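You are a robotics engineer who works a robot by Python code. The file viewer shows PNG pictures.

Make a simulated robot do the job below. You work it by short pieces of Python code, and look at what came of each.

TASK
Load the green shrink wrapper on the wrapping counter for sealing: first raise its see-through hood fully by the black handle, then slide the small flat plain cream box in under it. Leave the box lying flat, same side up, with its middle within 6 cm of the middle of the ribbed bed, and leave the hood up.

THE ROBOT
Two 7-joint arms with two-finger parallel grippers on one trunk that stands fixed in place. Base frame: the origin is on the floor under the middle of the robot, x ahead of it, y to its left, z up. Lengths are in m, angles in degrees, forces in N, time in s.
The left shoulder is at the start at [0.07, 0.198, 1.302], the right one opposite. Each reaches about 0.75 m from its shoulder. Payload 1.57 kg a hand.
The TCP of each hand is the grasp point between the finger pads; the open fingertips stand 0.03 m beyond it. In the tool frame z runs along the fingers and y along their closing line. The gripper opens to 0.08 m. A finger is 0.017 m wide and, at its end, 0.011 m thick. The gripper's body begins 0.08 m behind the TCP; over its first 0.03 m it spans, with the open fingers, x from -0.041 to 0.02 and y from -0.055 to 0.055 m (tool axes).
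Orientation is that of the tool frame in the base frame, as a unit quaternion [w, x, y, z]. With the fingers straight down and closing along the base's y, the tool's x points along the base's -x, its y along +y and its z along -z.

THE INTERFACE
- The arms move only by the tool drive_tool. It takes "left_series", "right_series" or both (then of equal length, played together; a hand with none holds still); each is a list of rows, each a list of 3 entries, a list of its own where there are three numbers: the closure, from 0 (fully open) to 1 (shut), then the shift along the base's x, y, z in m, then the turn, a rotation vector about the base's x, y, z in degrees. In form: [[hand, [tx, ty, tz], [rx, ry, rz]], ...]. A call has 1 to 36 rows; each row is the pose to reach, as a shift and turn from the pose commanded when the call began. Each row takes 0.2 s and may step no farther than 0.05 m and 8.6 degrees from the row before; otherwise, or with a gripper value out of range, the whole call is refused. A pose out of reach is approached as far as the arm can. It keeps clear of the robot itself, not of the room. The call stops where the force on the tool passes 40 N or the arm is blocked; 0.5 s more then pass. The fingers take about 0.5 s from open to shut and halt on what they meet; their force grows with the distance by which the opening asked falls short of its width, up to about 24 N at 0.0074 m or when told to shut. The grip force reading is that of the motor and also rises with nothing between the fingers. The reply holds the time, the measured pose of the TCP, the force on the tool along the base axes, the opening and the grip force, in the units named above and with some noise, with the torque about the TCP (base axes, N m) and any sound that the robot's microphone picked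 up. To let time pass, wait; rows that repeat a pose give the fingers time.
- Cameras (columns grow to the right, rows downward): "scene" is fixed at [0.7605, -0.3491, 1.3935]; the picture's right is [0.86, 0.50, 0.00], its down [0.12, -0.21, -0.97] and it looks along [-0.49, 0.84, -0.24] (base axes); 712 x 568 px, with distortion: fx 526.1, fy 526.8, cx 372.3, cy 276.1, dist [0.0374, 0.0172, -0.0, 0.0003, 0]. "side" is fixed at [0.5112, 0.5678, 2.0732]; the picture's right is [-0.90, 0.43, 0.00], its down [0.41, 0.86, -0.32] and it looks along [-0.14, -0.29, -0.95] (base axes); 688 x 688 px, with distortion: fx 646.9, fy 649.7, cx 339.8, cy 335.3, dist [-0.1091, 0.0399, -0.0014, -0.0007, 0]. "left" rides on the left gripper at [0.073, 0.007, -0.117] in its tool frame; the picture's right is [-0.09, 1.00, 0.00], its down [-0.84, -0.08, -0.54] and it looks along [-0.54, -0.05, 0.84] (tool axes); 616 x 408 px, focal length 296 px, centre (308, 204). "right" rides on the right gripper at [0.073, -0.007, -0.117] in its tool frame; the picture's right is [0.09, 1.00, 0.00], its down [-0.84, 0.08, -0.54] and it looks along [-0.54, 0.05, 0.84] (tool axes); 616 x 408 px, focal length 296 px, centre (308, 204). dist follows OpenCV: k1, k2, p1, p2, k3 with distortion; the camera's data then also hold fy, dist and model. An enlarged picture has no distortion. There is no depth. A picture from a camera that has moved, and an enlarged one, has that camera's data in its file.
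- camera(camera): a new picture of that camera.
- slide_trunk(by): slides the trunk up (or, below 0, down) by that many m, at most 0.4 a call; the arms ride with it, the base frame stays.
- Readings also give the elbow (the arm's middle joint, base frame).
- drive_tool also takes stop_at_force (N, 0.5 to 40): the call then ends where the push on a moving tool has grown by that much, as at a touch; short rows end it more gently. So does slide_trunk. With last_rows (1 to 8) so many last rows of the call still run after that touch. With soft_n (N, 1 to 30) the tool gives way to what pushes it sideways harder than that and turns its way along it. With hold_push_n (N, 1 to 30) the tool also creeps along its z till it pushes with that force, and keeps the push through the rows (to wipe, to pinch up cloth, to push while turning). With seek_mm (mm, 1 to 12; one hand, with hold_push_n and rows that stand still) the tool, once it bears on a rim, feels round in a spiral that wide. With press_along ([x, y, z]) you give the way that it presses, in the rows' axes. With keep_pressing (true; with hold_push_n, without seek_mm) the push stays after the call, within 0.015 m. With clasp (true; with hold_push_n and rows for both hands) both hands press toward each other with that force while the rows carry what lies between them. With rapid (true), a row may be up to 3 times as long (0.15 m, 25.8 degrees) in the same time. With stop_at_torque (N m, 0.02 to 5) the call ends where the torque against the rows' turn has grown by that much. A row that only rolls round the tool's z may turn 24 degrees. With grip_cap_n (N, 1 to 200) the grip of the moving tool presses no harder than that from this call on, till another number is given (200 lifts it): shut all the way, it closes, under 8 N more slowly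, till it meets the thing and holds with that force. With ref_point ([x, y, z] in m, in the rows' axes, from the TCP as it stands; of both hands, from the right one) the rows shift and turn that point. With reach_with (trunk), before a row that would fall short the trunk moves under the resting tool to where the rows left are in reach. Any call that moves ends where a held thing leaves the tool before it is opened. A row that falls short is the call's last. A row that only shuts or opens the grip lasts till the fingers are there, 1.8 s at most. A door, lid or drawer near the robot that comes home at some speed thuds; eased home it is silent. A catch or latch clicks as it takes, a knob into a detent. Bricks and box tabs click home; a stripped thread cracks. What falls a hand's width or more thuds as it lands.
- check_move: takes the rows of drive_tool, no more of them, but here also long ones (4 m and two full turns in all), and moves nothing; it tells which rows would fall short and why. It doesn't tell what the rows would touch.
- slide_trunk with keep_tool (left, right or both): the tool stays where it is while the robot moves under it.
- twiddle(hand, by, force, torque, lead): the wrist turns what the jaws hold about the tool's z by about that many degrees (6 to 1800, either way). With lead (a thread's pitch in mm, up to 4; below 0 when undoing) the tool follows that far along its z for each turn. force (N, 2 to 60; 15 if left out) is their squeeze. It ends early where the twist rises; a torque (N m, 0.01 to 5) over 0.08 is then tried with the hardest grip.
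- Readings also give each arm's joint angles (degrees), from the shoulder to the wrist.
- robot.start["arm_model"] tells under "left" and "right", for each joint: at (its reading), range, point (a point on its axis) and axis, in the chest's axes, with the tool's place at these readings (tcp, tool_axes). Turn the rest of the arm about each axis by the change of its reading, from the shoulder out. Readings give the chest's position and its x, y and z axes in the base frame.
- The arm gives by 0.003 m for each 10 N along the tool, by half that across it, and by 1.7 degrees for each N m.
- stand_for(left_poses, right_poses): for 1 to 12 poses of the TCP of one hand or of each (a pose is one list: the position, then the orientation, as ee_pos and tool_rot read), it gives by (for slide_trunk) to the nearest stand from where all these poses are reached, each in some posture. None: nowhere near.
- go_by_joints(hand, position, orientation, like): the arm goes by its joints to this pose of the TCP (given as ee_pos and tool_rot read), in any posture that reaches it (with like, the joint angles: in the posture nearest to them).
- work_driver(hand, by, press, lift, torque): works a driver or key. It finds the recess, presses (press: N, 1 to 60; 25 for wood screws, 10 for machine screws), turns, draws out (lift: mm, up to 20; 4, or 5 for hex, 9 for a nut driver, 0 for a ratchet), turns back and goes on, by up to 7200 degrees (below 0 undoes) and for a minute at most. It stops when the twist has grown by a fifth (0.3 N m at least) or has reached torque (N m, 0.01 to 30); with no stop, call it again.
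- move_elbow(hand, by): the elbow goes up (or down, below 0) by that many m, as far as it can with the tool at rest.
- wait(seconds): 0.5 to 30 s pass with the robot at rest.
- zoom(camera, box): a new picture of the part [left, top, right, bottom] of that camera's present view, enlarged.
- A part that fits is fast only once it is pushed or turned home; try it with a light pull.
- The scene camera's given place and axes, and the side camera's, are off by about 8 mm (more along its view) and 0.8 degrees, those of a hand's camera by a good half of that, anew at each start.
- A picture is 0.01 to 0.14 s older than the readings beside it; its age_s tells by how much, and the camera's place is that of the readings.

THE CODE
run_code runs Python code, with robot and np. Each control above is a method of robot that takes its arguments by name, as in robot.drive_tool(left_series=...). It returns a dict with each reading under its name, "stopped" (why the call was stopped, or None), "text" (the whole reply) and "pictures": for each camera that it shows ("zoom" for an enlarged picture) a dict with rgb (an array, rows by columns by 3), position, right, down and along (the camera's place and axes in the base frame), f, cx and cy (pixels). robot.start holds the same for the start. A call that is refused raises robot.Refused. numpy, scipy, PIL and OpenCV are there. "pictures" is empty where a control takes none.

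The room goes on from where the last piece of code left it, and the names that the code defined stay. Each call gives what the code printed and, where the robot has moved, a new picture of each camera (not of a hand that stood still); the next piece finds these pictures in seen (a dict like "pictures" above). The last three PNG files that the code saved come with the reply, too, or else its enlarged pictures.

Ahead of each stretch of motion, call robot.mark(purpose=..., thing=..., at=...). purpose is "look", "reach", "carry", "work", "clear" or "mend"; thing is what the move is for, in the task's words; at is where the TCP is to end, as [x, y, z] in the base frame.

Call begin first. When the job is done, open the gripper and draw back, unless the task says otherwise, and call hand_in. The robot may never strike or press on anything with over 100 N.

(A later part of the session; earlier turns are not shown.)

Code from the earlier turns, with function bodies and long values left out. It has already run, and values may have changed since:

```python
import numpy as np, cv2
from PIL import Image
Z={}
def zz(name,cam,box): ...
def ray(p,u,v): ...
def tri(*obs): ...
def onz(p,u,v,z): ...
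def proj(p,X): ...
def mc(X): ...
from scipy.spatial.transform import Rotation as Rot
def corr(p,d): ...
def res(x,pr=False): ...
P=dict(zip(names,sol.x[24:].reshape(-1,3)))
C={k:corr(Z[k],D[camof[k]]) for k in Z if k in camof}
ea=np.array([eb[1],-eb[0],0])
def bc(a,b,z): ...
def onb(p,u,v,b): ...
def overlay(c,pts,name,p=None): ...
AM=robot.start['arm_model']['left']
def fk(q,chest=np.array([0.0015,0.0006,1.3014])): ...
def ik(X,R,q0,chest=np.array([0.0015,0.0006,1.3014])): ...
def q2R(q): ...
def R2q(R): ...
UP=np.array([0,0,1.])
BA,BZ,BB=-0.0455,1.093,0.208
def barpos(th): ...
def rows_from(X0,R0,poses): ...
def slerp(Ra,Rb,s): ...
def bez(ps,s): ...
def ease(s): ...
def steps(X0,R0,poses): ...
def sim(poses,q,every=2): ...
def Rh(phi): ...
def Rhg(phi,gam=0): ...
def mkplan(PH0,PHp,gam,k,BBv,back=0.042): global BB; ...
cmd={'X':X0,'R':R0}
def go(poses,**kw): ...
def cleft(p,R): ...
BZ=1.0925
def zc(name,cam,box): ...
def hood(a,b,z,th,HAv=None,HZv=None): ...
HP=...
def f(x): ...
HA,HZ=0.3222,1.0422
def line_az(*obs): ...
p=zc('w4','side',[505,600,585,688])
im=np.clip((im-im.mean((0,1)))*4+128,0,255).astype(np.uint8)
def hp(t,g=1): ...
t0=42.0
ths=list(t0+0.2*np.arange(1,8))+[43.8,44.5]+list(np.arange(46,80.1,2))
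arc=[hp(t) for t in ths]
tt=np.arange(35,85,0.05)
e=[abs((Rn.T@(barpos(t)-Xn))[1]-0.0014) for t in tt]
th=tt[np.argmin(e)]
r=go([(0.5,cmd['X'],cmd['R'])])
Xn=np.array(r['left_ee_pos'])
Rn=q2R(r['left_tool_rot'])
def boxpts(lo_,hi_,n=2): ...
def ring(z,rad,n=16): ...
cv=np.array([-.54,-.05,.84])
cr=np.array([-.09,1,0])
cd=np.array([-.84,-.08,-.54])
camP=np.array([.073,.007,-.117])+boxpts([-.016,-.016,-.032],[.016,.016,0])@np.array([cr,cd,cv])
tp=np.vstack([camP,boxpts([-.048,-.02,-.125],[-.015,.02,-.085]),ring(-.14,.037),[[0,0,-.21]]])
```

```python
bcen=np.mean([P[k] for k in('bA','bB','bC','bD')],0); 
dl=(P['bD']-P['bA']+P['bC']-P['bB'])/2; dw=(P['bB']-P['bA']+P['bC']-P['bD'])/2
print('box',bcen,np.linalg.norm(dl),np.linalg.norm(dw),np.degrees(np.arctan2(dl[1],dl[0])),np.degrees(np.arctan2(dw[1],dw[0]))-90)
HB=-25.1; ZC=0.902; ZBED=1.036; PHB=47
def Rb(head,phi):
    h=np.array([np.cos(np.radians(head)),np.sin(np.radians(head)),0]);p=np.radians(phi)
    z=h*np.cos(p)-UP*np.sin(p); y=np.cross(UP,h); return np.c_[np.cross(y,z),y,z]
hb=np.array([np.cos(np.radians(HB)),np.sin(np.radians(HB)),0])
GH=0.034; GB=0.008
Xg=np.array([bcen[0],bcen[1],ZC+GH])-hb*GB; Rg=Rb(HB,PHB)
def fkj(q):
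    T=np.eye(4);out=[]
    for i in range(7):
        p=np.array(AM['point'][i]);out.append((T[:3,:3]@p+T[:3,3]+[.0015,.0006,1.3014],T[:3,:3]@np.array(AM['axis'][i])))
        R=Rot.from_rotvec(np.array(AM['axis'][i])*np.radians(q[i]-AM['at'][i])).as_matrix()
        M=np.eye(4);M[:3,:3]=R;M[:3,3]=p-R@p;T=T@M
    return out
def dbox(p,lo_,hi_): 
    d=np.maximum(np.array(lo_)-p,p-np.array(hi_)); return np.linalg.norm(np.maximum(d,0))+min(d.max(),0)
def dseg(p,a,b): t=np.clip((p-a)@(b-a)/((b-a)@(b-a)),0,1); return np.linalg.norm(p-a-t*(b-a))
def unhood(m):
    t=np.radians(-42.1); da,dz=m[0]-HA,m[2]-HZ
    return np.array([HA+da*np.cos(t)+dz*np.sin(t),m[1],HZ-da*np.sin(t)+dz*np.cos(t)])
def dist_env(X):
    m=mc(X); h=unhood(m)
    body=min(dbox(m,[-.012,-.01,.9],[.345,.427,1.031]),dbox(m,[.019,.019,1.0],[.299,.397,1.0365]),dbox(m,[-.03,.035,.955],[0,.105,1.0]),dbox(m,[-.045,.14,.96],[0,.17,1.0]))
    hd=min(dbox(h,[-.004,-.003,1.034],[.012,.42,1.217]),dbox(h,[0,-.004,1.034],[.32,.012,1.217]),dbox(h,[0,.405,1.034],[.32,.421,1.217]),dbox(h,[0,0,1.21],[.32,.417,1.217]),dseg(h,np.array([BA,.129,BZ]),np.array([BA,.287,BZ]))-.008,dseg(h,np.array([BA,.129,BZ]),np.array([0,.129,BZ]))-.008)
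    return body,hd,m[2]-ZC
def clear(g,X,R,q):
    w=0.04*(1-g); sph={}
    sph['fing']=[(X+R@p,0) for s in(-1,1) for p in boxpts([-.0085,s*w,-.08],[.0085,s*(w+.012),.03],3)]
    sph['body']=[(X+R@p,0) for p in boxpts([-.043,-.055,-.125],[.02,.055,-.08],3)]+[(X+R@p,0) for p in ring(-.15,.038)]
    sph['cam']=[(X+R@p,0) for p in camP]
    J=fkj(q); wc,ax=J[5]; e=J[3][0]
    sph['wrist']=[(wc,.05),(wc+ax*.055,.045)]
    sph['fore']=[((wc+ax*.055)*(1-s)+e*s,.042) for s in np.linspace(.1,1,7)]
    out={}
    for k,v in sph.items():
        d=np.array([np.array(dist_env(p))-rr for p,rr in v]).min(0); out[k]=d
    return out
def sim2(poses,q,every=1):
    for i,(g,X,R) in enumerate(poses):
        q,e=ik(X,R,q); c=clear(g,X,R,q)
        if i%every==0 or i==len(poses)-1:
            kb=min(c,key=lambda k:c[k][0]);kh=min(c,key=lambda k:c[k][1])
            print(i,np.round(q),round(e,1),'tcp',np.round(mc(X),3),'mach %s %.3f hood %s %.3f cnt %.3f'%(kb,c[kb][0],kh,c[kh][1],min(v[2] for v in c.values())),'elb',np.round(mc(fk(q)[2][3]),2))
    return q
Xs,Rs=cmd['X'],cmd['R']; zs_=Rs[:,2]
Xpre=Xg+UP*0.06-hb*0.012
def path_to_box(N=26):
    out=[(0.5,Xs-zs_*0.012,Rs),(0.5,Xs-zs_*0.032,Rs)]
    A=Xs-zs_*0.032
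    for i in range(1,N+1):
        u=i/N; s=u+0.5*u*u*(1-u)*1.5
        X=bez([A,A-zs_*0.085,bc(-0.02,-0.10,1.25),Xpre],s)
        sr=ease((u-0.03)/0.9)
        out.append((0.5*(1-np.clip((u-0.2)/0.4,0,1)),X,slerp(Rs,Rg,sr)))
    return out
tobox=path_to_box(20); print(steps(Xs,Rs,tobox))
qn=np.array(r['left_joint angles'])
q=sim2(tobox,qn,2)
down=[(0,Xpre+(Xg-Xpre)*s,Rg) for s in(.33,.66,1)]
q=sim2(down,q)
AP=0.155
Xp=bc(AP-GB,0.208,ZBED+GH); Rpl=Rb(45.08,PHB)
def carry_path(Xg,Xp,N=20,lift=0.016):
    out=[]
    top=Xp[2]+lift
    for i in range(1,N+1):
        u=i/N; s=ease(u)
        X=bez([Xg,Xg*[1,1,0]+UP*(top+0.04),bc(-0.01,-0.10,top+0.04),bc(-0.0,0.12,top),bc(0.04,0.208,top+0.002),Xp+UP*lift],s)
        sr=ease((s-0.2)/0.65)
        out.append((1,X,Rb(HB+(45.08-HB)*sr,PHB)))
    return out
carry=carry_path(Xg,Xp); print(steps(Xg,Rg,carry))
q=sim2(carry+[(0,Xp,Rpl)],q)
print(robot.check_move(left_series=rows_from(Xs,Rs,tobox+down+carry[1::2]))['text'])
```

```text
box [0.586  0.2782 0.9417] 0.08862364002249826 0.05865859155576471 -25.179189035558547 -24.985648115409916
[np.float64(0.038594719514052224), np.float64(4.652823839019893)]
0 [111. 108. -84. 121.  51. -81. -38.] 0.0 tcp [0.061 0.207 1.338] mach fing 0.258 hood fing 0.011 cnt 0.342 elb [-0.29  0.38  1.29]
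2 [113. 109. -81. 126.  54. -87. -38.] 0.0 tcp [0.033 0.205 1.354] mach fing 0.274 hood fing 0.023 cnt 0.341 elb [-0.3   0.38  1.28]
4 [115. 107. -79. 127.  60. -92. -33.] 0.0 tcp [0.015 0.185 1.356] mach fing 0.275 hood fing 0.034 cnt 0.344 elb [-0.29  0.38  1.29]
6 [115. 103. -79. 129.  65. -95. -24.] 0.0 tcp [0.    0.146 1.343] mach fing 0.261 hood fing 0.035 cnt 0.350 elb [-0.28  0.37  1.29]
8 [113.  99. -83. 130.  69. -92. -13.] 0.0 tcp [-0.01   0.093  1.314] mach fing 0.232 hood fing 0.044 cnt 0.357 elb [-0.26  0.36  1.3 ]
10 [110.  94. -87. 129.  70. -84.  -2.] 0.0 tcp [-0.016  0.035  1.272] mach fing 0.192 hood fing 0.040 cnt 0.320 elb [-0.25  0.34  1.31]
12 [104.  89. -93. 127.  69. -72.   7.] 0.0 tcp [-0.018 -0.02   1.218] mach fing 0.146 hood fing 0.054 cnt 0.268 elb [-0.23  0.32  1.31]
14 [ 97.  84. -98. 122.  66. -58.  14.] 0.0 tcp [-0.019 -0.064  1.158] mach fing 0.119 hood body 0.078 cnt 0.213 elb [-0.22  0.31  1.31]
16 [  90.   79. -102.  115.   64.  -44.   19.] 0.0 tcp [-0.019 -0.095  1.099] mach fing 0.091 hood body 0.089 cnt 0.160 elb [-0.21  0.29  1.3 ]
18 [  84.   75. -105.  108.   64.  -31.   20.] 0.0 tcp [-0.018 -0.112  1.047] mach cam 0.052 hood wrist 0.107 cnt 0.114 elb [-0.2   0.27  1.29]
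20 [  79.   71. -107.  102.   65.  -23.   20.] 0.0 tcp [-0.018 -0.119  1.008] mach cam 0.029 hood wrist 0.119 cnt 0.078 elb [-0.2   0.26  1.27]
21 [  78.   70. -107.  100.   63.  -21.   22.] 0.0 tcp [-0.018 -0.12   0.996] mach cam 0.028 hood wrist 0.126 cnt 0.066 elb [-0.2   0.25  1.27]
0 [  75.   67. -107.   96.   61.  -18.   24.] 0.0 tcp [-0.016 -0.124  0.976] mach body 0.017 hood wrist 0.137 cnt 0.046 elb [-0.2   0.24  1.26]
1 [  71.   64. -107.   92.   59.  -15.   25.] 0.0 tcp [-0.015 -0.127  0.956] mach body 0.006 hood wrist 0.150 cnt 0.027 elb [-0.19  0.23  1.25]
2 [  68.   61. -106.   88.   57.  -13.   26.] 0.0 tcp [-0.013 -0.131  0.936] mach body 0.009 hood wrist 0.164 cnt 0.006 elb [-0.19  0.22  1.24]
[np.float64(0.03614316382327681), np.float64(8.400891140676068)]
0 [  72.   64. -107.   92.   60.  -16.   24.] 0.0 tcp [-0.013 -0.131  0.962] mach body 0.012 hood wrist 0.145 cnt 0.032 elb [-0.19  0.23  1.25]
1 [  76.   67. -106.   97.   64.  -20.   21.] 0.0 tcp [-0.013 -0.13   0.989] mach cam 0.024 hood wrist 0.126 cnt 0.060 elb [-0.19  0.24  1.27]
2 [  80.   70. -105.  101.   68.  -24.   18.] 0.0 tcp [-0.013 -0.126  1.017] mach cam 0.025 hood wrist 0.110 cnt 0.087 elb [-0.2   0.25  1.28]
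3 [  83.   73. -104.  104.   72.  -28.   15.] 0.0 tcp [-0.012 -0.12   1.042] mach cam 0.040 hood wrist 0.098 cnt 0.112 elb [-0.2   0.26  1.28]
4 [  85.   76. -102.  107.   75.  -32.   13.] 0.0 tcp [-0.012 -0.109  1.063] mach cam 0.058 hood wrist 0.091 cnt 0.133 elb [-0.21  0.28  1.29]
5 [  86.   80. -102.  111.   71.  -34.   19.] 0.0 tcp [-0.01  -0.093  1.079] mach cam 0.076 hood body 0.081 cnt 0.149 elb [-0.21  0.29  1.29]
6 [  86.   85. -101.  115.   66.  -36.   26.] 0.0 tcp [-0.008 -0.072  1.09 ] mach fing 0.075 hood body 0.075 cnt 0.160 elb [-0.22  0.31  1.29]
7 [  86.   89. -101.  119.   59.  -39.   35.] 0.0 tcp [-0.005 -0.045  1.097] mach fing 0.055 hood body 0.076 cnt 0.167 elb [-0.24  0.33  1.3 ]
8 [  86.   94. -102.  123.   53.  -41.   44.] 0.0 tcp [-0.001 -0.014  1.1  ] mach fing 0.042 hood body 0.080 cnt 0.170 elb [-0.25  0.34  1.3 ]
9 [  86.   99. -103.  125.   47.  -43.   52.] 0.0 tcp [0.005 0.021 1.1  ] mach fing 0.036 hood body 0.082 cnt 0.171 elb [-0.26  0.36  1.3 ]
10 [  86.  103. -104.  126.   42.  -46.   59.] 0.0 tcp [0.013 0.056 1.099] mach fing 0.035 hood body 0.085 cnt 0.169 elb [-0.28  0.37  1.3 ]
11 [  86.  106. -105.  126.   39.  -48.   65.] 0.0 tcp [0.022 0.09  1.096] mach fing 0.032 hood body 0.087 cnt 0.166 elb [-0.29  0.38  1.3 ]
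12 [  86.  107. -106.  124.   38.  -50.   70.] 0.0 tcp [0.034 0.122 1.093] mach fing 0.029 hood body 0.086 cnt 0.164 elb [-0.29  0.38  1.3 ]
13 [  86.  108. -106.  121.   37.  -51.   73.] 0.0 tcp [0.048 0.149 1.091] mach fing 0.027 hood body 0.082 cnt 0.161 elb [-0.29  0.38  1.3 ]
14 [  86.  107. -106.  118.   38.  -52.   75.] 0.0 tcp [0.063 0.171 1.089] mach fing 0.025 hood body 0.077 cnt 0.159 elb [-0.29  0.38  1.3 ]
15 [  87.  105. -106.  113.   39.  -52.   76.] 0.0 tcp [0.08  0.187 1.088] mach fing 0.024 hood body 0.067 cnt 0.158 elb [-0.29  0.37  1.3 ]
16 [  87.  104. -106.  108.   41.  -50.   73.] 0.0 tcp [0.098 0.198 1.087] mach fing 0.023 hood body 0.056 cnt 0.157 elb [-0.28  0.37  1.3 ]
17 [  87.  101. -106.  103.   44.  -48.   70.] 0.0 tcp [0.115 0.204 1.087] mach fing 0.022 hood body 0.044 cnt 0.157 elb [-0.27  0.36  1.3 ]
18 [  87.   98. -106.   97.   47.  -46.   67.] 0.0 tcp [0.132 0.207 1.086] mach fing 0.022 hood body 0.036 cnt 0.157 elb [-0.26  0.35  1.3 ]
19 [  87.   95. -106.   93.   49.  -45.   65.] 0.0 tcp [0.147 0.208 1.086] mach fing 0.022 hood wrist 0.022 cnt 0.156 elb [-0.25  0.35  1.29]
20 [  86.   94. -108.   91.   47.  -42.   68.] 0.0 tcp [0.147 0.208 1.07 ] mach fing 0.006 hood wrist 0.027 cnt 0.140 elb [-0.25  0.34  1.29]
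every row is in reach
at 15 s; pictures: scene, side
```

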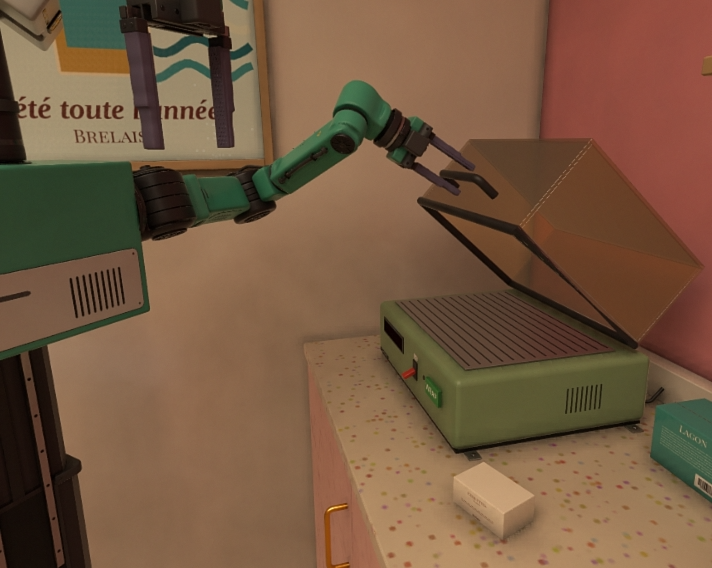

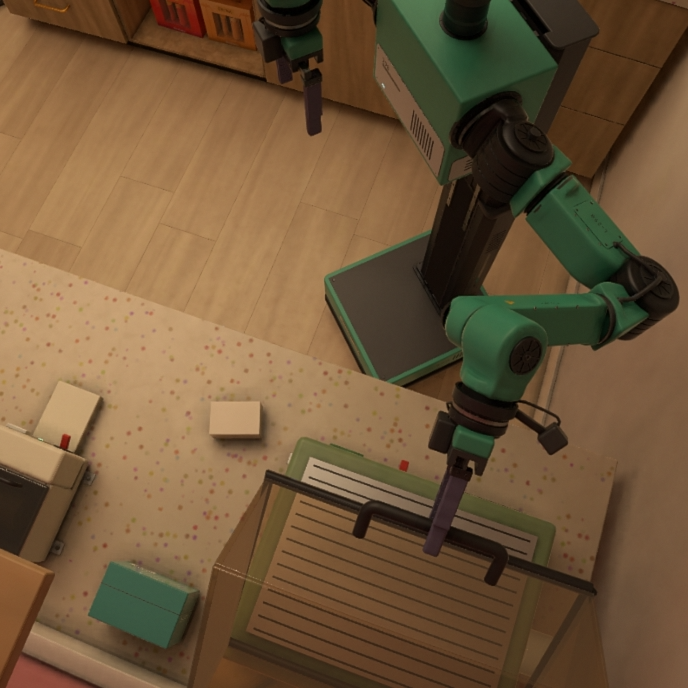

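```python
PHB=49; GB=0.002; AP=0.151; GH=0.0345
Xg=np.array([bcen[0],bcen[1],ZC+GH])-hb*GB; Rg=Rb(HB,PHB)
Xpre=Xg+UP*0.055-hb*0.004
tobox=path_to_box(20); print(steps(Xs,Rs,tobox))
q=sim2(tobox,qn,3)
q=sim2([(0,Xpre+(Xg-Xpre)*s,Rg) for s in(.33,.66,1)],q)
print(robot.check_move(left_series=rows_from(Xs,Rs,tobox))['text'])
robot.mark(purpose='reach',thing='small flat plain cream box',at=[float(v) for v in Xg])
r=go(tobox)
Xn=np.array(r['left_ee_pos']);Rn=q2R(r['left_tool_rot'])
print(clear(0,Xn,Rn,np.array(r['left_joint angles'])))
```

```text
[np.float64(0.039428697201678534), np.float64(4.5941933162490125)]
0 [111. 108. -84. 121.  51. -81. -38.] 0.0 tcp [0.061 0.207 1.338] mach fing 0.258 hood fing 0.011 cnt 0.342 elb [-0.29  0.38  1.29]
3 [114. 108. -79. 127.  57. -90. -36.] 0.0 tcp [0.024 0.197 1.357] mach fing 0.276 hood fing 0.030 cnt 0.342 elb [-0.29  0.38  1.29]
6 [115. 103. -79. 129.  65. -95. -24.] 0.0 tcp [0.    0.146 1.343] mach fing 0.261 hood fing 0.035 cnt 0.351 elb [-0.28  0.37  1.3 ]
9 [111.  95. -85. 129.  70. -89.  -7.] 0.0 tcp [-0.013  0.063  1.294] mach fing 0.213 hood fing 0.053 cnt 0.342 elb [-0.25  0.35  1.31]
12 [104.  87. -93. 125.  69. -73.   8.] 0.0 tcp [-0.017 -0.023  1.217] mach fing 0.145 hood fing 0.056 cnt 0.267 elb [-0.23  0.32  1.31]
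15 [ 93.  79. -99. 116.  66. -53.  17.] 0.0 tcp [-0.016 -0.089  1.126] mach fing 0.104 hood body 0.086 cnt 0.184 elb [-0.21  0.29  1.3 ]
18 [  83.   71. -103.  105.   67.  -34.   19.] 0.0 tcp [-0.014 -0.123  1.043] mach cam 0.051 hood wrist 0.102 cnt 0.110 elb [-0.2   0.26  1.28]
21 [  77.   65. -105.   96.   68.  -24.   19.] 0.0 tcp [-0.013 -0.133  0.992] mach cam 0.024 hood wrist 0.120 cnt 0.061 elb [-0.19  0.24  1.27]
0 [  75.   63. -106.   93.   66.  -21.   20.] 0.0 tcp [-0.012 -0.134  0.973] mach cam 0.017 hood wrist 0.132 cnt 0.043 elb [-0.19  0.23  1.26]
1 [  72.   61. -106.   90.   64.  -19.   21.] 0.0 tcp [-0.012 -0.136  0.955] mach cam 0.015 hood wrist 0.144 cnt 0.025 elb [-0.19  0.22  1.25]
2 [  70.   59. -106.   87.   63.  -16.   21.] 0.0 tcp [-0.011 -0.137  0.936] mach cam 0.015 hood wrist 0.158 cnt 0.006 elb [-0.19  0.21  1.24]
every row is in reach
time_s: 19.3
left_ee_pos: [0.5813, 0.283, 0.9895]
left_tool_rot: [0.343, 0.199, 0.915, -0.068]
left_contact_force: [0.7, 0.3, 0.5]
left_ft_torque: [0.01, 0.02, -0.02]
left_gripper_width: 0.0802
left_grip_force: 0.0
left_joint angles: [77.2, 66.1, -106.2, 97.3, 62.4, -23.8, 23.6]
left_elbow: [0.1902, 0.4194, 1.2689]
left joints allow a turn about the tool's z of: [220.0, -160.0]
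trunk travel left (down, up): [-0.875, 0.065]
chest position: [0.0022, 0.0013, 1.3032]
chest axes: [[1.0, 0.0, -0.0025], [0.0, 1.0, -0.0013], [0.0025, 0.0013, 1.0]]
mc [-0.0107 -0.132   0.9895] err [ 0.0008  0.0022 -0.002 ] [ 0.6503 -0.2433  0.8189] F(a,b,z) 0.7067100128618159 -0.28383262272130005 0.5
{'fing': array([0.0508, 0.1952, 0.0586]), 'body': array([0.035 , 0.1541, 0.1341]), 'cam': array([0.0239, 0.2283, 0.1117]), 'wrist': array([0.0805, 0.1239, 0.1882]), 'fore': array([0.1208, 0.1841, 0.2044])}
at 19 s; pictures: scene, left, side
```

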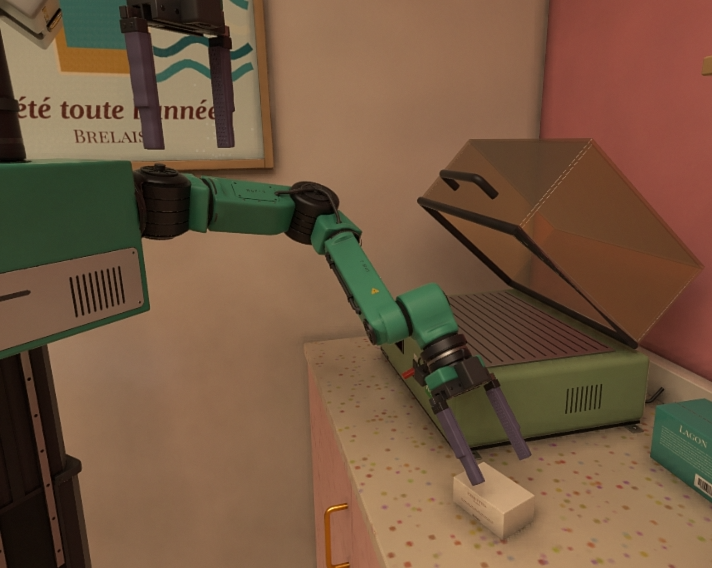

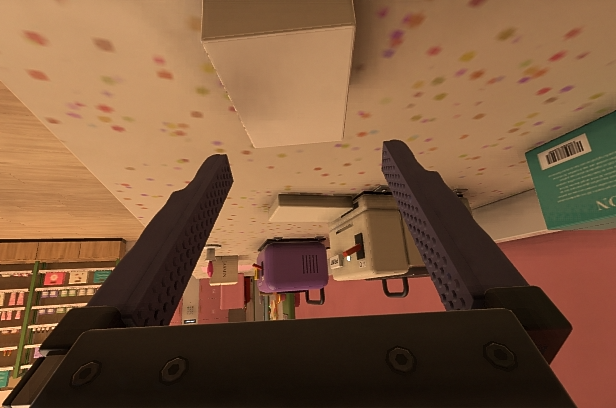

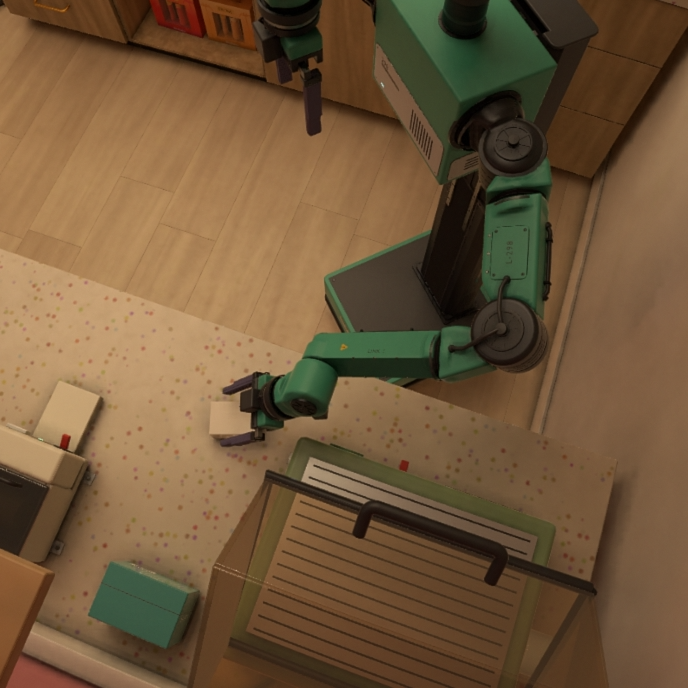

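```python
pl=cleft(seen['left'],Rn)
cs=[onz(pl,u,v,0.9417) for u,v in [(202,41),(355,26),(343,139),(254,148)]]
for k,c in zip(('bA','bB','bC','bD'),cs): print(k,c,P[k],c-P[k])
print(np.mean(cs,0)-bcen)
pts=[P[k] for k in('bA','bB','bC','bD')]
overlay(None,pts,'a.png',pl)
zc('g3','scene',[400,330,560,550]); overlay('g3',pts+[Xn+Rn@np.array([x,y,0.03]) for x in(-.0085,.0085) for y in (-.04,.04)],'b.png')
```

```text
bA [0.5337 0.2696 0.9417] [0.5334 0.2705 0.9416] [ 0.0003 -0.001   0.0001]
bB [0.558  0.321  0.9417] [0.5583 0.3236 0.9416] [-0.0003 -0.0026  0.0001]
bC [0.635  0.2856 0.9417] [0.6384 0.286  0.9419] [-0.0034 -0.0004 -0.0002]
bD [0.6119 0.2323 0.9417] [0.6137 0.2328 0.9417] [-0.0018 -0.0005  0.    ]
[-0.0013 -0.0011  0.    ]
at 19 s; pictures: a.png, b.png
```

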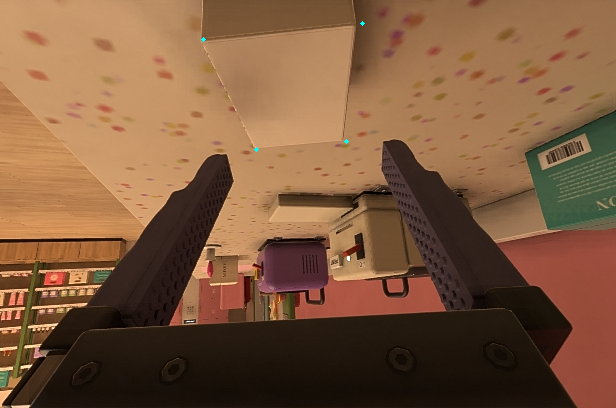

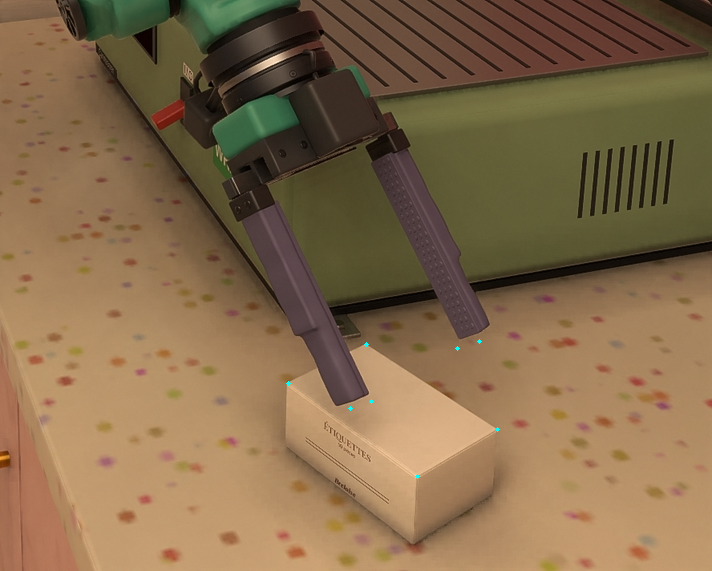

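```python
Xg=Xg+np.array([-0.001,-0.0018,0.0005])
Xa=cmd['X']
down=[(0,Xa+(Xg-Xa)*s,Rg) for s in(.22,.52,.78,.94,1)]+[(1,Xg,Rg)]
r=go(down,grip_cap_n=14)
```

```text
time_s: 22.2
left_ee_pos: [0.5844, 0.2798, 0.9356]
left_tool_rot: [0.343, 0.2, 0.915, -0.068]
left_contact_force: [0.1, 0.0, 1.8]
left_ft_torque: [0.01, 0.17, 0.03]
left_gripper_width: 0.059
left_grip_force: 12.9
left_joint angles: [68.4, 59.7, -105.3, 87.9, 55.8, -16.7, 28.0]
left_elbow: [0.2083, 0.4042, 1.2414]
left joints allow a turn about the tool's z of: [310.0, -230.0]
trunk travel left (down, up): [-0.875, 0.065]
chest position: [0.0017, 0.0013, 1.3032]
chest axes: [[1.0, 0.0, -0.0021], [0.0, 1.0, -0.0013], [0.0021, 0.0013, 1.0]]
mc [-0.0107 -0.1365  0.9356] err [ 0.0012  0.0025 -0.0014] [ 0.6893 -0.2519  0.7139] F(a,b,z) 0.07061159003222088 -0.07080962754542325 1.8
at 22 s; pictures: scene, left, side
```

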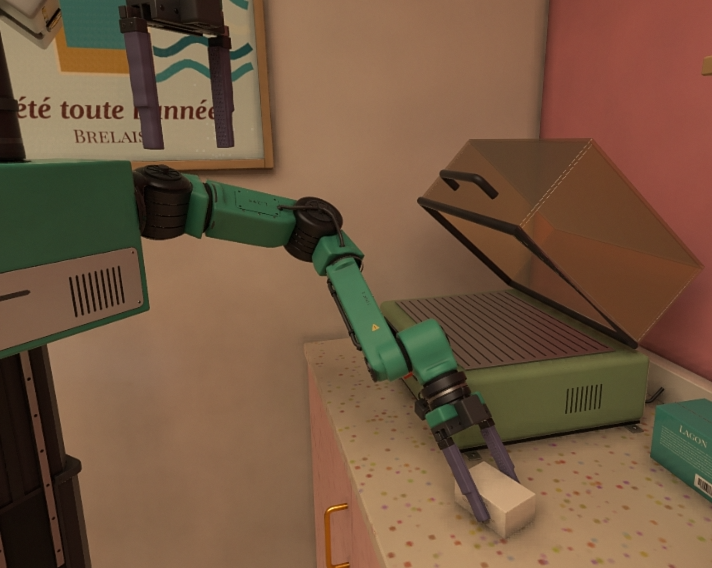

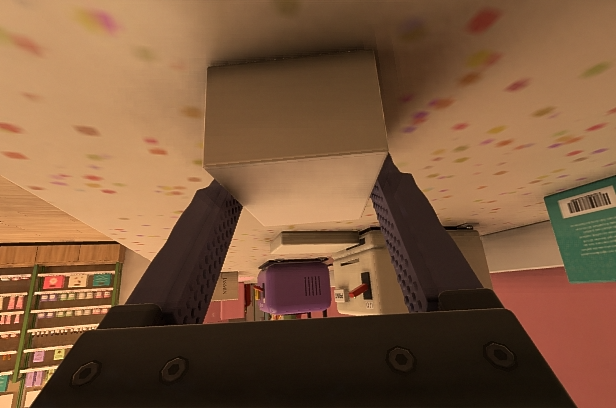

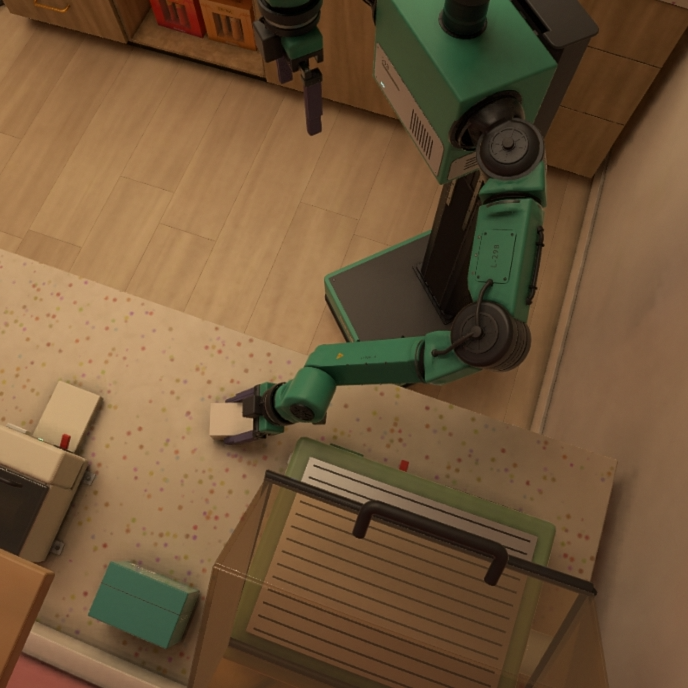

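```python
Xn=np.array(r['left_ee_pos']);Rn=q2R(r['left_tool_rot'])
wb=np.cross(UP,hb)
bx=np.array([Rn.T@(np.array([bcen[0],bcen[1],ZC])+hb*p[0]+wb*p[1]+UP*p[2]-Xn) for p in boxpts([-.0445,-.0295,0],[.0445,.0295,.04],4)])
hgrip=Xn[2]-ZC; print('TCP over box bottom',hgrip)
Xp=bc(AP-GB,0.208,ZBED+hgrip); Rpl=Rb(45.08,PHB)
top=Xp[2]+0.017; Xmid=bc(0.085,0.208,top)
N=20; carry=[]
for i in range(1,N+1):
    u=i/N; s=0.35*u+0.65*u*u*(3-2*u)
    X=bez([Xg,Xg*[1,1,0]+UP*(top+0.02),bc(-0.012,-0.13,top+0.05),bc(-0.005,0.08,top+0.005),bc(0.01,0.208,top),Xmid],s)
    carry.append((1,X,Rb(HB+(45.08-HB)*ease((u-0.25)/0.7),PHB)))
print(steps(Xg,Rg,carry))
q=sim2(carry,np.array(r['left_joint angles']),2)
bc_=[min(dist_env(X+R@p)[0] for p in bx) for g,X,R in carry]; print('box clearance',np.round(bc_,3))
ck=robot.check_move(left_series=rows_from(cmd['X'],cmd['R'],carry))['text']; print(ck)
if min(bc_)>0.012 and 'every row' in ck and steps(Xg,Rg,carry)[1]<8.5:
    robot.mark(purpose='carry',thing='small flat plain cream box',at=[float(v) for v in Xp])
    r=go(carry)
    Xn=np.array(r['left_ee_pos']);Rn=q2R(r['left_tool_rot'])
    print(clear(.27,Xn,Rn,np.array(r['left_joint angles'])))
```

```text
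TCP over box bottom 0.03359999999999996
[np.float64(0.03883324461768782), np.float64(6.240495626822165)]
0 [  73.   61. -106.   90.   64.  -19.   22.] 0.0 tcp [-0.013 -0.137  0.955] mach cam 0.017 hood wrist 0.145 cnt 0.025 elb [-0.19  0.22  1.25]
2 [  79.   66. -105.   97.   68.  -26.   18.] 0.0 tcp [-0.013 -0.135  1.004] mach cam 0.024 hood wrist 0.113 cnt 0.073 elb [-0.19  0.24  1.27]
4 [  84.   71. -102.  104.   74.  -33.   14.] 0.0 tcp [-0.013 -0.124  1.052] mach cam 0.053 hood wrist 0.091 cnt 0.122 elb [-0.2   0.26  1.29]
6 [  87.   79. -101.  112.   69.  -39.   24.] 0.0 tcp [-0.011 -0.094  1.086] mach cam 0.089 hood body 0.078 cnt 0.156 elb [-0.21  0.29  1.29]
8 [  87.   90. -100.  120.   61.  -42.   34.] 0.0 tcp [-0.007 -0.038  1.101] mach fing 0.052 hood body 0.074 cnt 0.171 elb [-0.24  0.33  1.3 ]
10 [  87.  102. -101.  126.   55.  -44.   42.] 0.0 tcp [0.001 0.036 1.101] mach fing 0.036 hood body 0.080 cnt 0.171 elb [-0.27  0.37  1.3 ]
12 [  86.  112. -104.  127.   50.  -44.   49.] 0.0 tcp [0.014 0.11  1.095] mach fing 0.031 hood body 0.084 cnt 0.165 elb [-0.31  0.39  1.3 ]
14 [  87.  115. -105.  124.   46.  -45.   57.] 0.0 tcp [0.032 0.167 1.09 ] mach fing 0.025 hood body 0.084 cnt 0.160 elb [-0.32  0.4   1.3 ]
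16 [  88.  113. -106.  118.   44.  -49.   64.] 0.0 tcp [0.055 0.198 1.087] mach fing 0.023 hood body 0.077 cnt 0.157 elb [-0.31  0.39  1.3 ]
18 [  88.  108. -107.  113.   43.  -52.   70.] 0.0 tcp [0.077 0.207 1.087] mach fing 0.022 hood body 0.066 cnt 0.156 elb [-0.3   0.38  1.3 ]
19 [  89.  107. -107.  110.   44.  -51.   69.] 0.0 tcp [0.085 0.208 1.087] mach fing 0.022 hood body 0.060 cnt 0.156 elb [-0.29  0.38  1.3 ]
box clearance [0.078 0.077 0.076 0.072 0.065 0.053 0.039 0.032 0.036 0.033 0.031 0.028
 0.025 0.022 0.019 0.018 0.017 0.016 0.016 0.016]
every row is in reach
time_s: 26.6
left_ee_pos: [0.409, 0.5934, 1.0861]
left_tool_rot: [0.321, -0.361, 0.864, 0.139]
left_contact_force: [-0.6, -0.1, -0.6]
left_ft_torque: [-0.02, -0.01, -0.01]
left_gripper_width: 0.059
left_grip_force: 12.9
left_joint angles: [86.7, 106.9, -104.0, 111.4, 44.1, -52.7, 69.8]
left_elbow: [0.0221, 0.4462, 1.2934]
left joints allow a turn about the tool's z of: [250.0, -110.0]
trunk travel left (down, up): [-0.875, 0.065]
chest position: [0.0019, 0.0033, 1.2969]
chest axes: [[1.0, 0.0, -0.0018], [0.0, 1.0, -0.002], [0.0018, 0.002, 1.0]]
mc [0.0875 0.2092 1.0861] err [ 0.0009  0.0026 -0.0005] [0.3156 0.3677 0.4534] F(a,b,z) -0.49447916773874856 0.3542461752403186 -0.6
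{'fing': array([0.021 , 0.1023, 0.1555]), 'body': array([0.0964, 0.0588, 0.2309]), 'cam': array([0.0878, 0.1594, 0.2082]), 'wrist': array([0.1587, 0.0799, 0.2706]), 'fore': array([0.1776, 0.1484, 0.2817])}
at 27 s; pictures: scene, left, side
```

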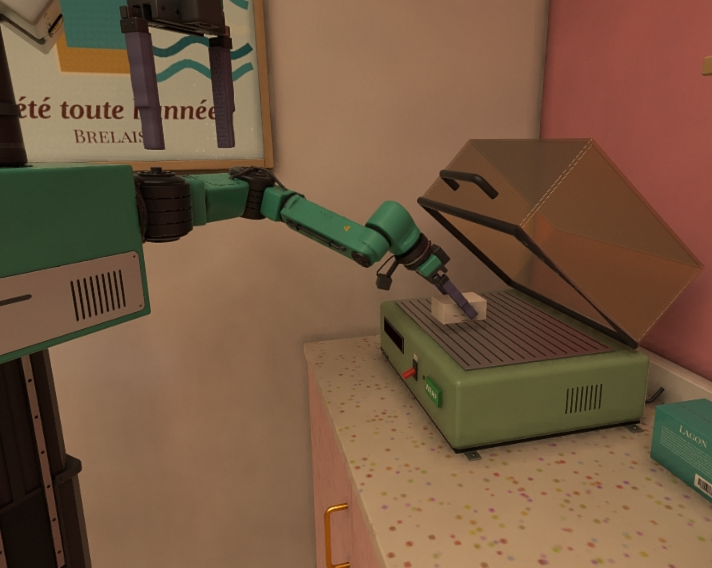

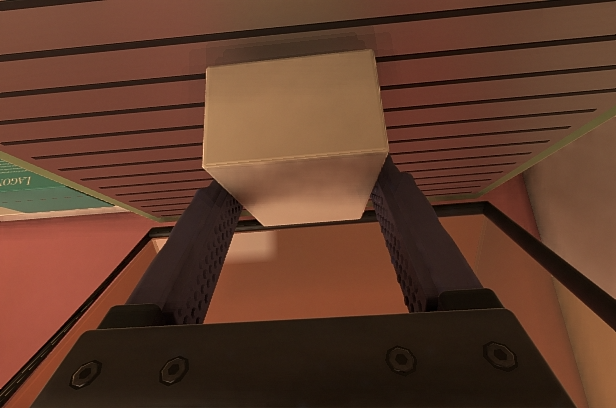

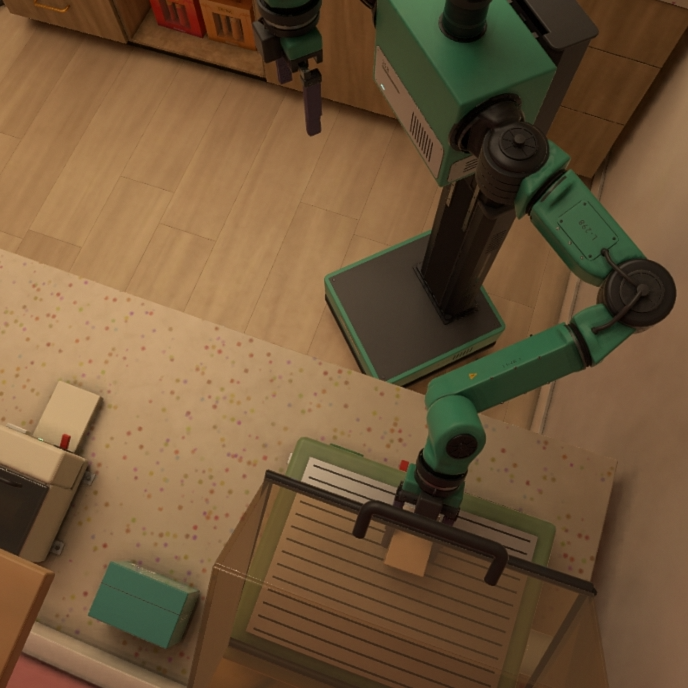

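```python
aE=AP-GB-0.001; bE=0.2068
zt=Xp[2]
pts=[(0.095,zt+0.0155),(0.110,zt+0.0135),(0.125,zt+0.0115),(0.138,zt+0.0095),(0.145,zt+0.0075),(aE,zt+0.0055)]+[(aE,zt+0.0055-0.0012*k) for k in range(1,11)]
inn=[(1,bc(a,bE,z),Rpl) for a,z in pts]
q=sim2(inn,np.array(r['left_joint angles']),3)
r=go(inn,stop_at_force=2.5)
Xn=np.array(r['left_ee_pos']);Rn=q2R(r['left_tool_rot'])
print('box bottom z',min((Xn+Rn@p)[2] for p in bx))
zc('g4','scene',[390,190,550,350])
```

```text
0 [  86.  104. -105.  107.   45.  -50.   69.] 0.0 tcp [0.095 0.207 1.085] mach fing 0.020 hood body 0.055 cnt 0.155 elb [-0.28  0.37  1.3 ]
3 [  86.   96. -105.   94.   50.  -46.   64.] 0.0 tcp [0.138 0.207 1.079] mach fing 0.014 hood wrist 0.026 cnt 0.149 elb [-0.25  0.35  1.3 ]
6 [  86.   94. -106.   90.   52.  -44.   64.] 0.0 tcp [0.148 0.207 1.074] mach fing 0.009 hood wrist 0.018 cnt 0.144 elb [-0.25  0.34  1.29]
9 [  86.   93. -106.   90.   51.  -44.   64.] 0.0 tcp [0.148 0.207 1.07 ] mach fing 0.006 hood wrist 0.019 cnt 0.140 elb [-0.25  0.34  1.29]
12 [  85.   93. -107.   90.   51.  -43.   65.] 0.0 tcp [0.148 0.207 1.067] mach fing 0.002 hood wrist 0.021 cnt 0.136 elb [-0.25  0.34  1.29]
15 [  85.   93. -107.   89.   51.  -43.   65.] 0.0 tcp [0.148 0.207 1.063] mach fing -0.002 hood wrist 0.022 cnt 0.133 elb [-0.25  0.34  1.29]
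time_s: 30.9
left_ee_pos: [0.4564, 0.6362, 1.0707]
left_tool_rot: [0.321, -0.361, 0.864, 0.139]
left_contact_force: [0.2, -0.4, -0.9]
left_ft_torque: [0.01, 0.01, 0.03]
left_gripper_width: 0.059
left_grip_force: 13.1
left_joint angles: [84.8, 93.8, -104.0, 91.1, 50.7, -45.6, 64.6]
left_elbow: [0.0797, 0.4491, 1.2877]
left joints allow a turn about the tool's z of: [230.0, -100.0]
trunk travel left (down, up): [-0.871, 0.069]
chest position: [0.0022, 0.0035, 1.2969]
chest axes: [[1.0, 0.0, -0.0021], [0.0, 1.0, -0.0022], [0.0021, 0.0022, 1.0]]
stopped in row 12 (left hand): the force on the tool changed by as much as was asked; the commanded pose now lies on the row's line, as far along as the tool got
mc [0.1512 0.2058 1.0707] err [0.003  0.0016 0.0076] [0.3156 0.3677 0.4534] F(a,b,z) -0.14201533011725126 -0.42406561521973 -0.9
box bottom z 1.036954934769457
at 31 s; pictures: scene, left, side, 075_zoom.png
```

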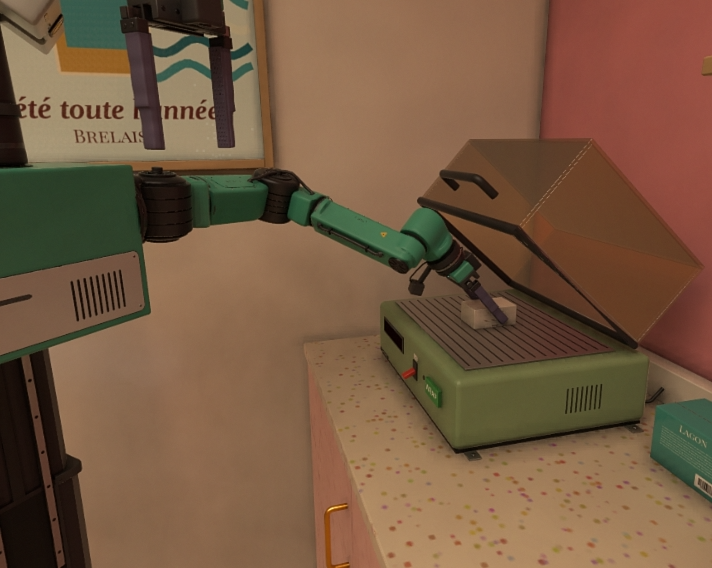

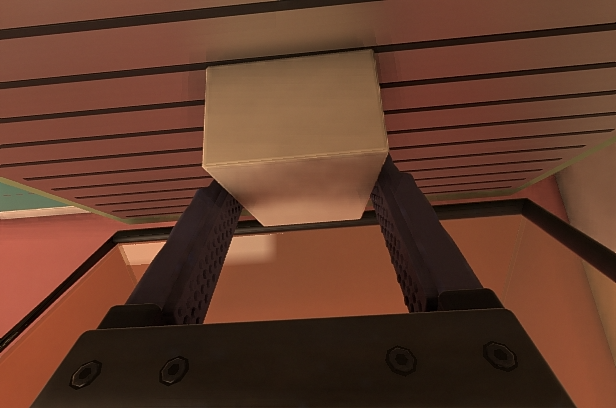

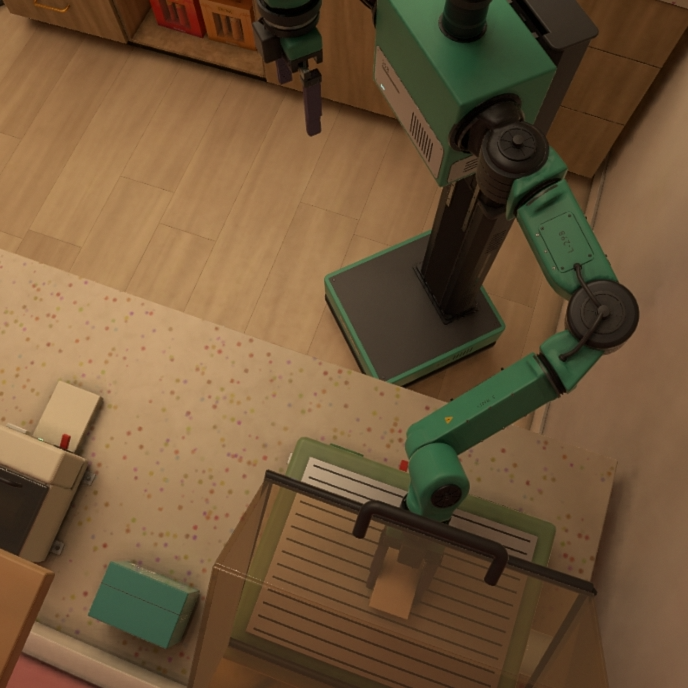

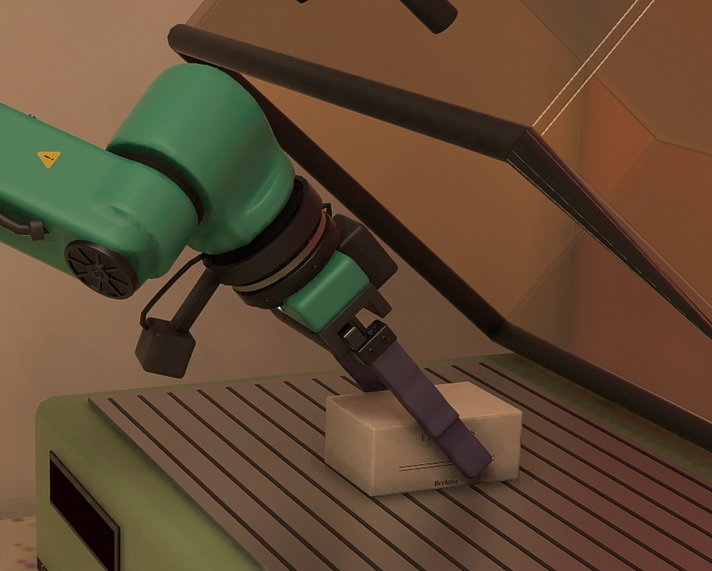

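```python
Xa=cmd['X']; cmd['R']=Rpl; m=mc(Xa)
Xe=bc(-0.05,m[1]-0.01,1.155)
out=[(0,Xa,Rpl)]
N=11
for i in range(1,N+1):
    u=i/N; s=0.3*u+0.7*u*u*(3-2*u)
    out.append((0,bez([Xa,bc(0.09,m[1],m[2]+0.025),bc(0.02,m[1],m[2]+0.05),Xe],s),Rb(45.08,PHB+11*ease((s-0.4)/0.6))))
print(steps(Xa,Rpl,out))
q=sim2(out,np.array(r['left_joint angles']),1)
ck=robot.check_move(left_series=rows_from(cmd['X'],cmd['R'],out))['text']; print(ck)
if 'every row' in ck:
    robot.mark(purpose='clear',thing='small flat plain cream box',at=[float(v) for v in Xe])
    r=go(out)
    zc('e1','scene',[390,120,712,400]); zc('e2','side',[220,420,600,688])
```

```text
[np.float64(0.02687328493912547), np.float64(2.5984515204632967)]
0 [  84.   93. -105.   89.   52.  -44.   64.] 0.0 tcp [0.151 0.206 1.071] mach fing 0.006 hood wrist 0.016 cnt 0.140 elb [-0.24  0.34  1.29]
1 [  84.   94. -104.   92.   51.  -45.   65.] 0.0 tcp [0.143 0.206 1.074] mach fing 0.009 hood wrist 0.023 cnt 0.144 elb [-0.25  0.34  1.29]
2 [  85.   97. -104.   97.   49.  -47.   66.] 0.0 tcp [0.13  0.206 1.079] mach fing 0.015 hood wrist 0.034 cnt 0.149 elb [-0.26  0.35  1.3 ]
3 [  85.  101. -103.  103.   48.  -49.   67.] 0.0 tcp [0.112 0.206 1.087] mach fing 0.022 hood body 0.043 cnt 0.156 elb [-0.27  0.36  1.3 ]
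4 [  85.  106. -102.  109.   46.  -52.   68.] 0.0 tcp [0.09  0.205 1.095] mach fing 0.030 hood body 0.051 cnt 0.165 elb [-0.29  0.37  1.3 ]
5 [  86.  110. -101.  116.   46.  -55.   69.] 0.0 tcp [0.066 0.205 1.104] mach fing 0.040 hood body 0.062 cnt 0.174 elb [-0.3   0.38  1.3 ]
6 [ 86. 114. -99. 123.  49. -59.  68.] 0.0 tcp [0.041 0.204 1.114] mach fing 0.049 hood body 0.071 cnt 0.184 elb [-0.32  0.39  1.3 ]
7 [ 87. 117. -96. 128.  53. -64.  66.] 0.0 tcp [0.017 0.203 1.125] mach fing 0.059 hood body 0.081 cnt 0.193 elb [-0.33  0.4   1.3 ]
8 [ 87. 119. -93. 132.  57. -69.  65.] 0.0 tcp [-0.006  0.201  1.135] mach fing 0.070 hood body 0.094 cnt 0.203 elb [-0.34  0.4   1.31]
9 [ 88. 122. -90. 136.  61. -73.  65.] 0.0 tcp [-0.026  0.199  1.143] mach fing 0.083 hood body 0.108 cnt 0.211 elb [-0.35  0.41  1.31]
10 [ 89. 123. -89. 139.  64. -76.  65.] 0.0 tcp [-0.041  0.197  1.151] mach fing 0.092 hood body 0.120 cnt 0.218 elb [-0.35  0.41  1.3 ]
11 [ 89. 124. -87. 141.  65. -77.  65.] 0.0 tcp [-0.05   0.196  1.155] mach fing 0.099 hood body 0.128 cnt 0.223 elb [-0.36  0.41  1.3 ]
every row is in reach
time_s: 34.0
left_ee_pos: [0.3192, 0.4869, 1.1546]
left_tool_rot: [0.235, -0.375, 0.89, 0.108]
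left_contact_force: [-0.1, 0.3, -0.4]
left_ft_torque: [-0.02, -0.03, 0.05]
left_gripper_width: 0.0797
left_grip_force: 0.0
left_joint angles: [90.8, 124.4, -88.5, 142.2, 63.6, -79.4, 65.7]
left_elbow: [-0.05, 0.4197, 1.2989]
left joints allow a turn about the tool's z of: [240.0, -110.0]
trunk travel left (down, up): [-0.871, 0.069]
chest position: [0.0017, 0.0019, 1.3018]
chest axes: [[1.0, 0.0, -0.0012], [0.0, 1.0, -0.0014], [0.0012, 0.0014, 1.0]]
mc [-0.0514  0.1976  1.1546] err [-0.0022  0.0003 -0.0004] [0.6214 0.6744 0.8616] F(a,b,z) 0.14181729260404885 0.2826443976420859 -0.4
at 34 s; pictures: scene, left, side, 079_zoom.png, 080_zoom.png
```

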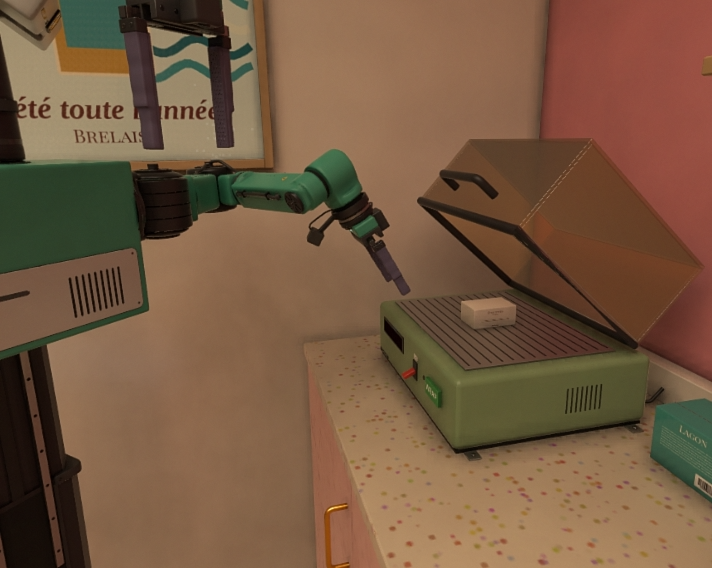

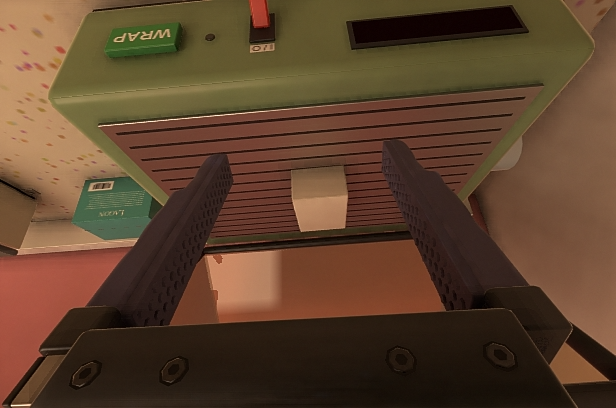

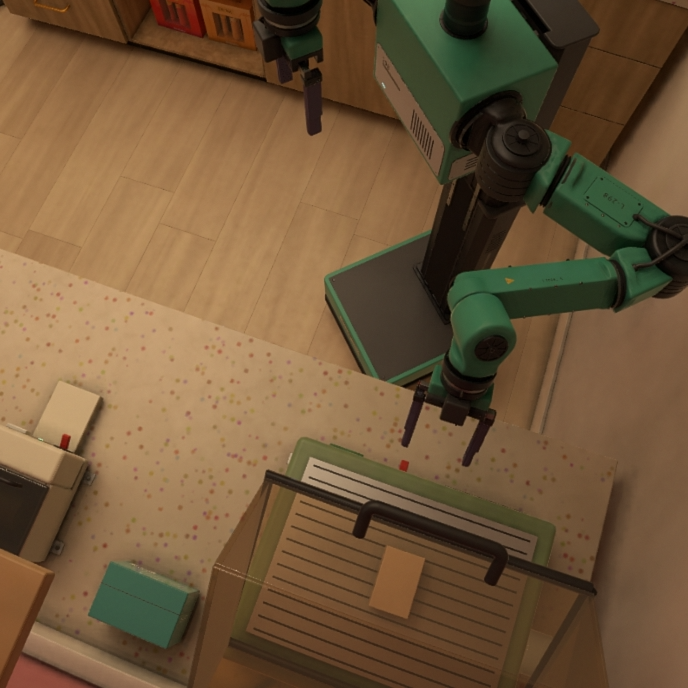

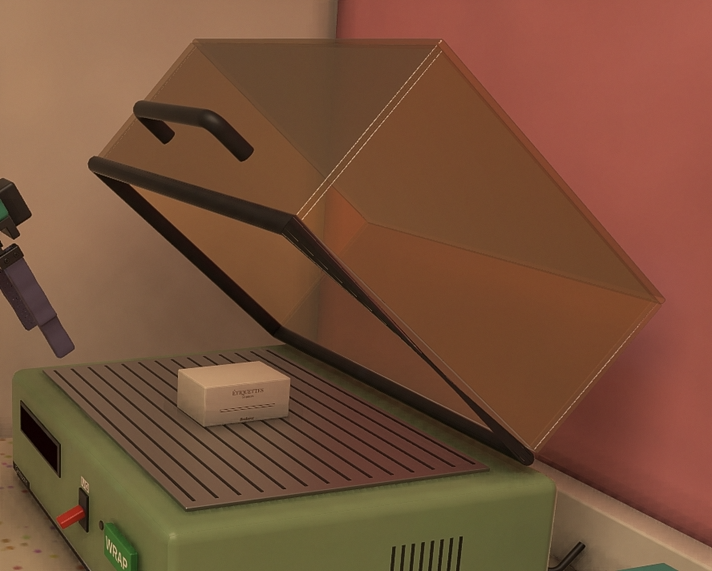

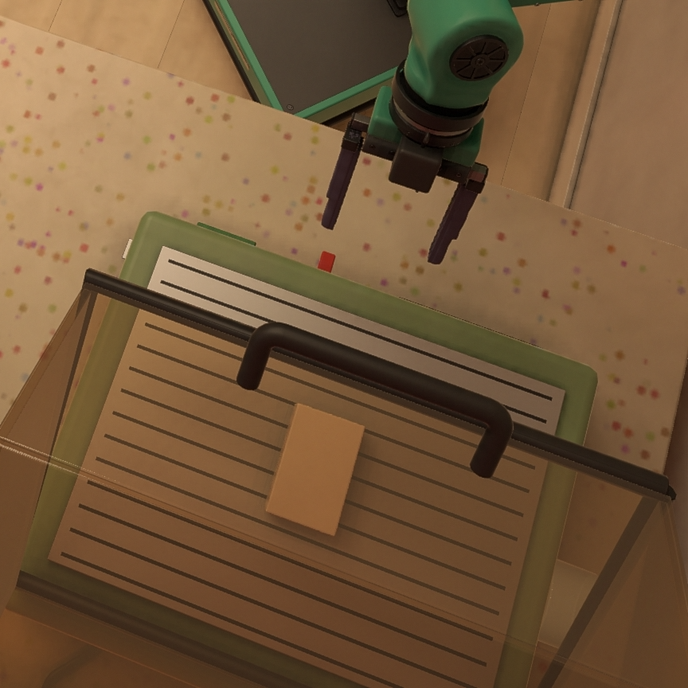

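```python
cs=[mc(onz(C['e2'],u,v,1.0765)) for u,v in [(296,403),(364,426),(335,536),(265,511)]]
bed=[mc(onz(C['e2'],u,v,1.036)) for u,v in [(163,246),(565,389),(48,559)]]
bm=(bed[1]+bed[2])/2; cm=np.mean(cs,0)
print('box',cm,'bed',bm,'off',np.linalg.norm((cm-bm)[:2]))
zc('h1c','scene',[400,120,712,370])
a=cv2.cvtColor(C['h1']['rgb'],cv2.COLOR_RGB2GRAY).astype(np.float32)[20:280,250:700]
b=cv2.cvtColor(C['h1c']['rgb'],cv2.COLOR_RGB2GRAY).astype(np.float32)[20:280,250:700]
print('hood shift px',cv2.phaseCorrelate(a,b))
overlay('h1c',[hood(*p,42.2) for p in HP],'a.png')
```

```text
box [0.1544 0.2063 1.0765] bed [0.1588 0.2085 1.036 ] off 0.004884913087814404
hood shift px ((-0.024040836971892077, 0.07383116333122075), 0.9406015404595269)
at 34 s; pictures: a.png
```

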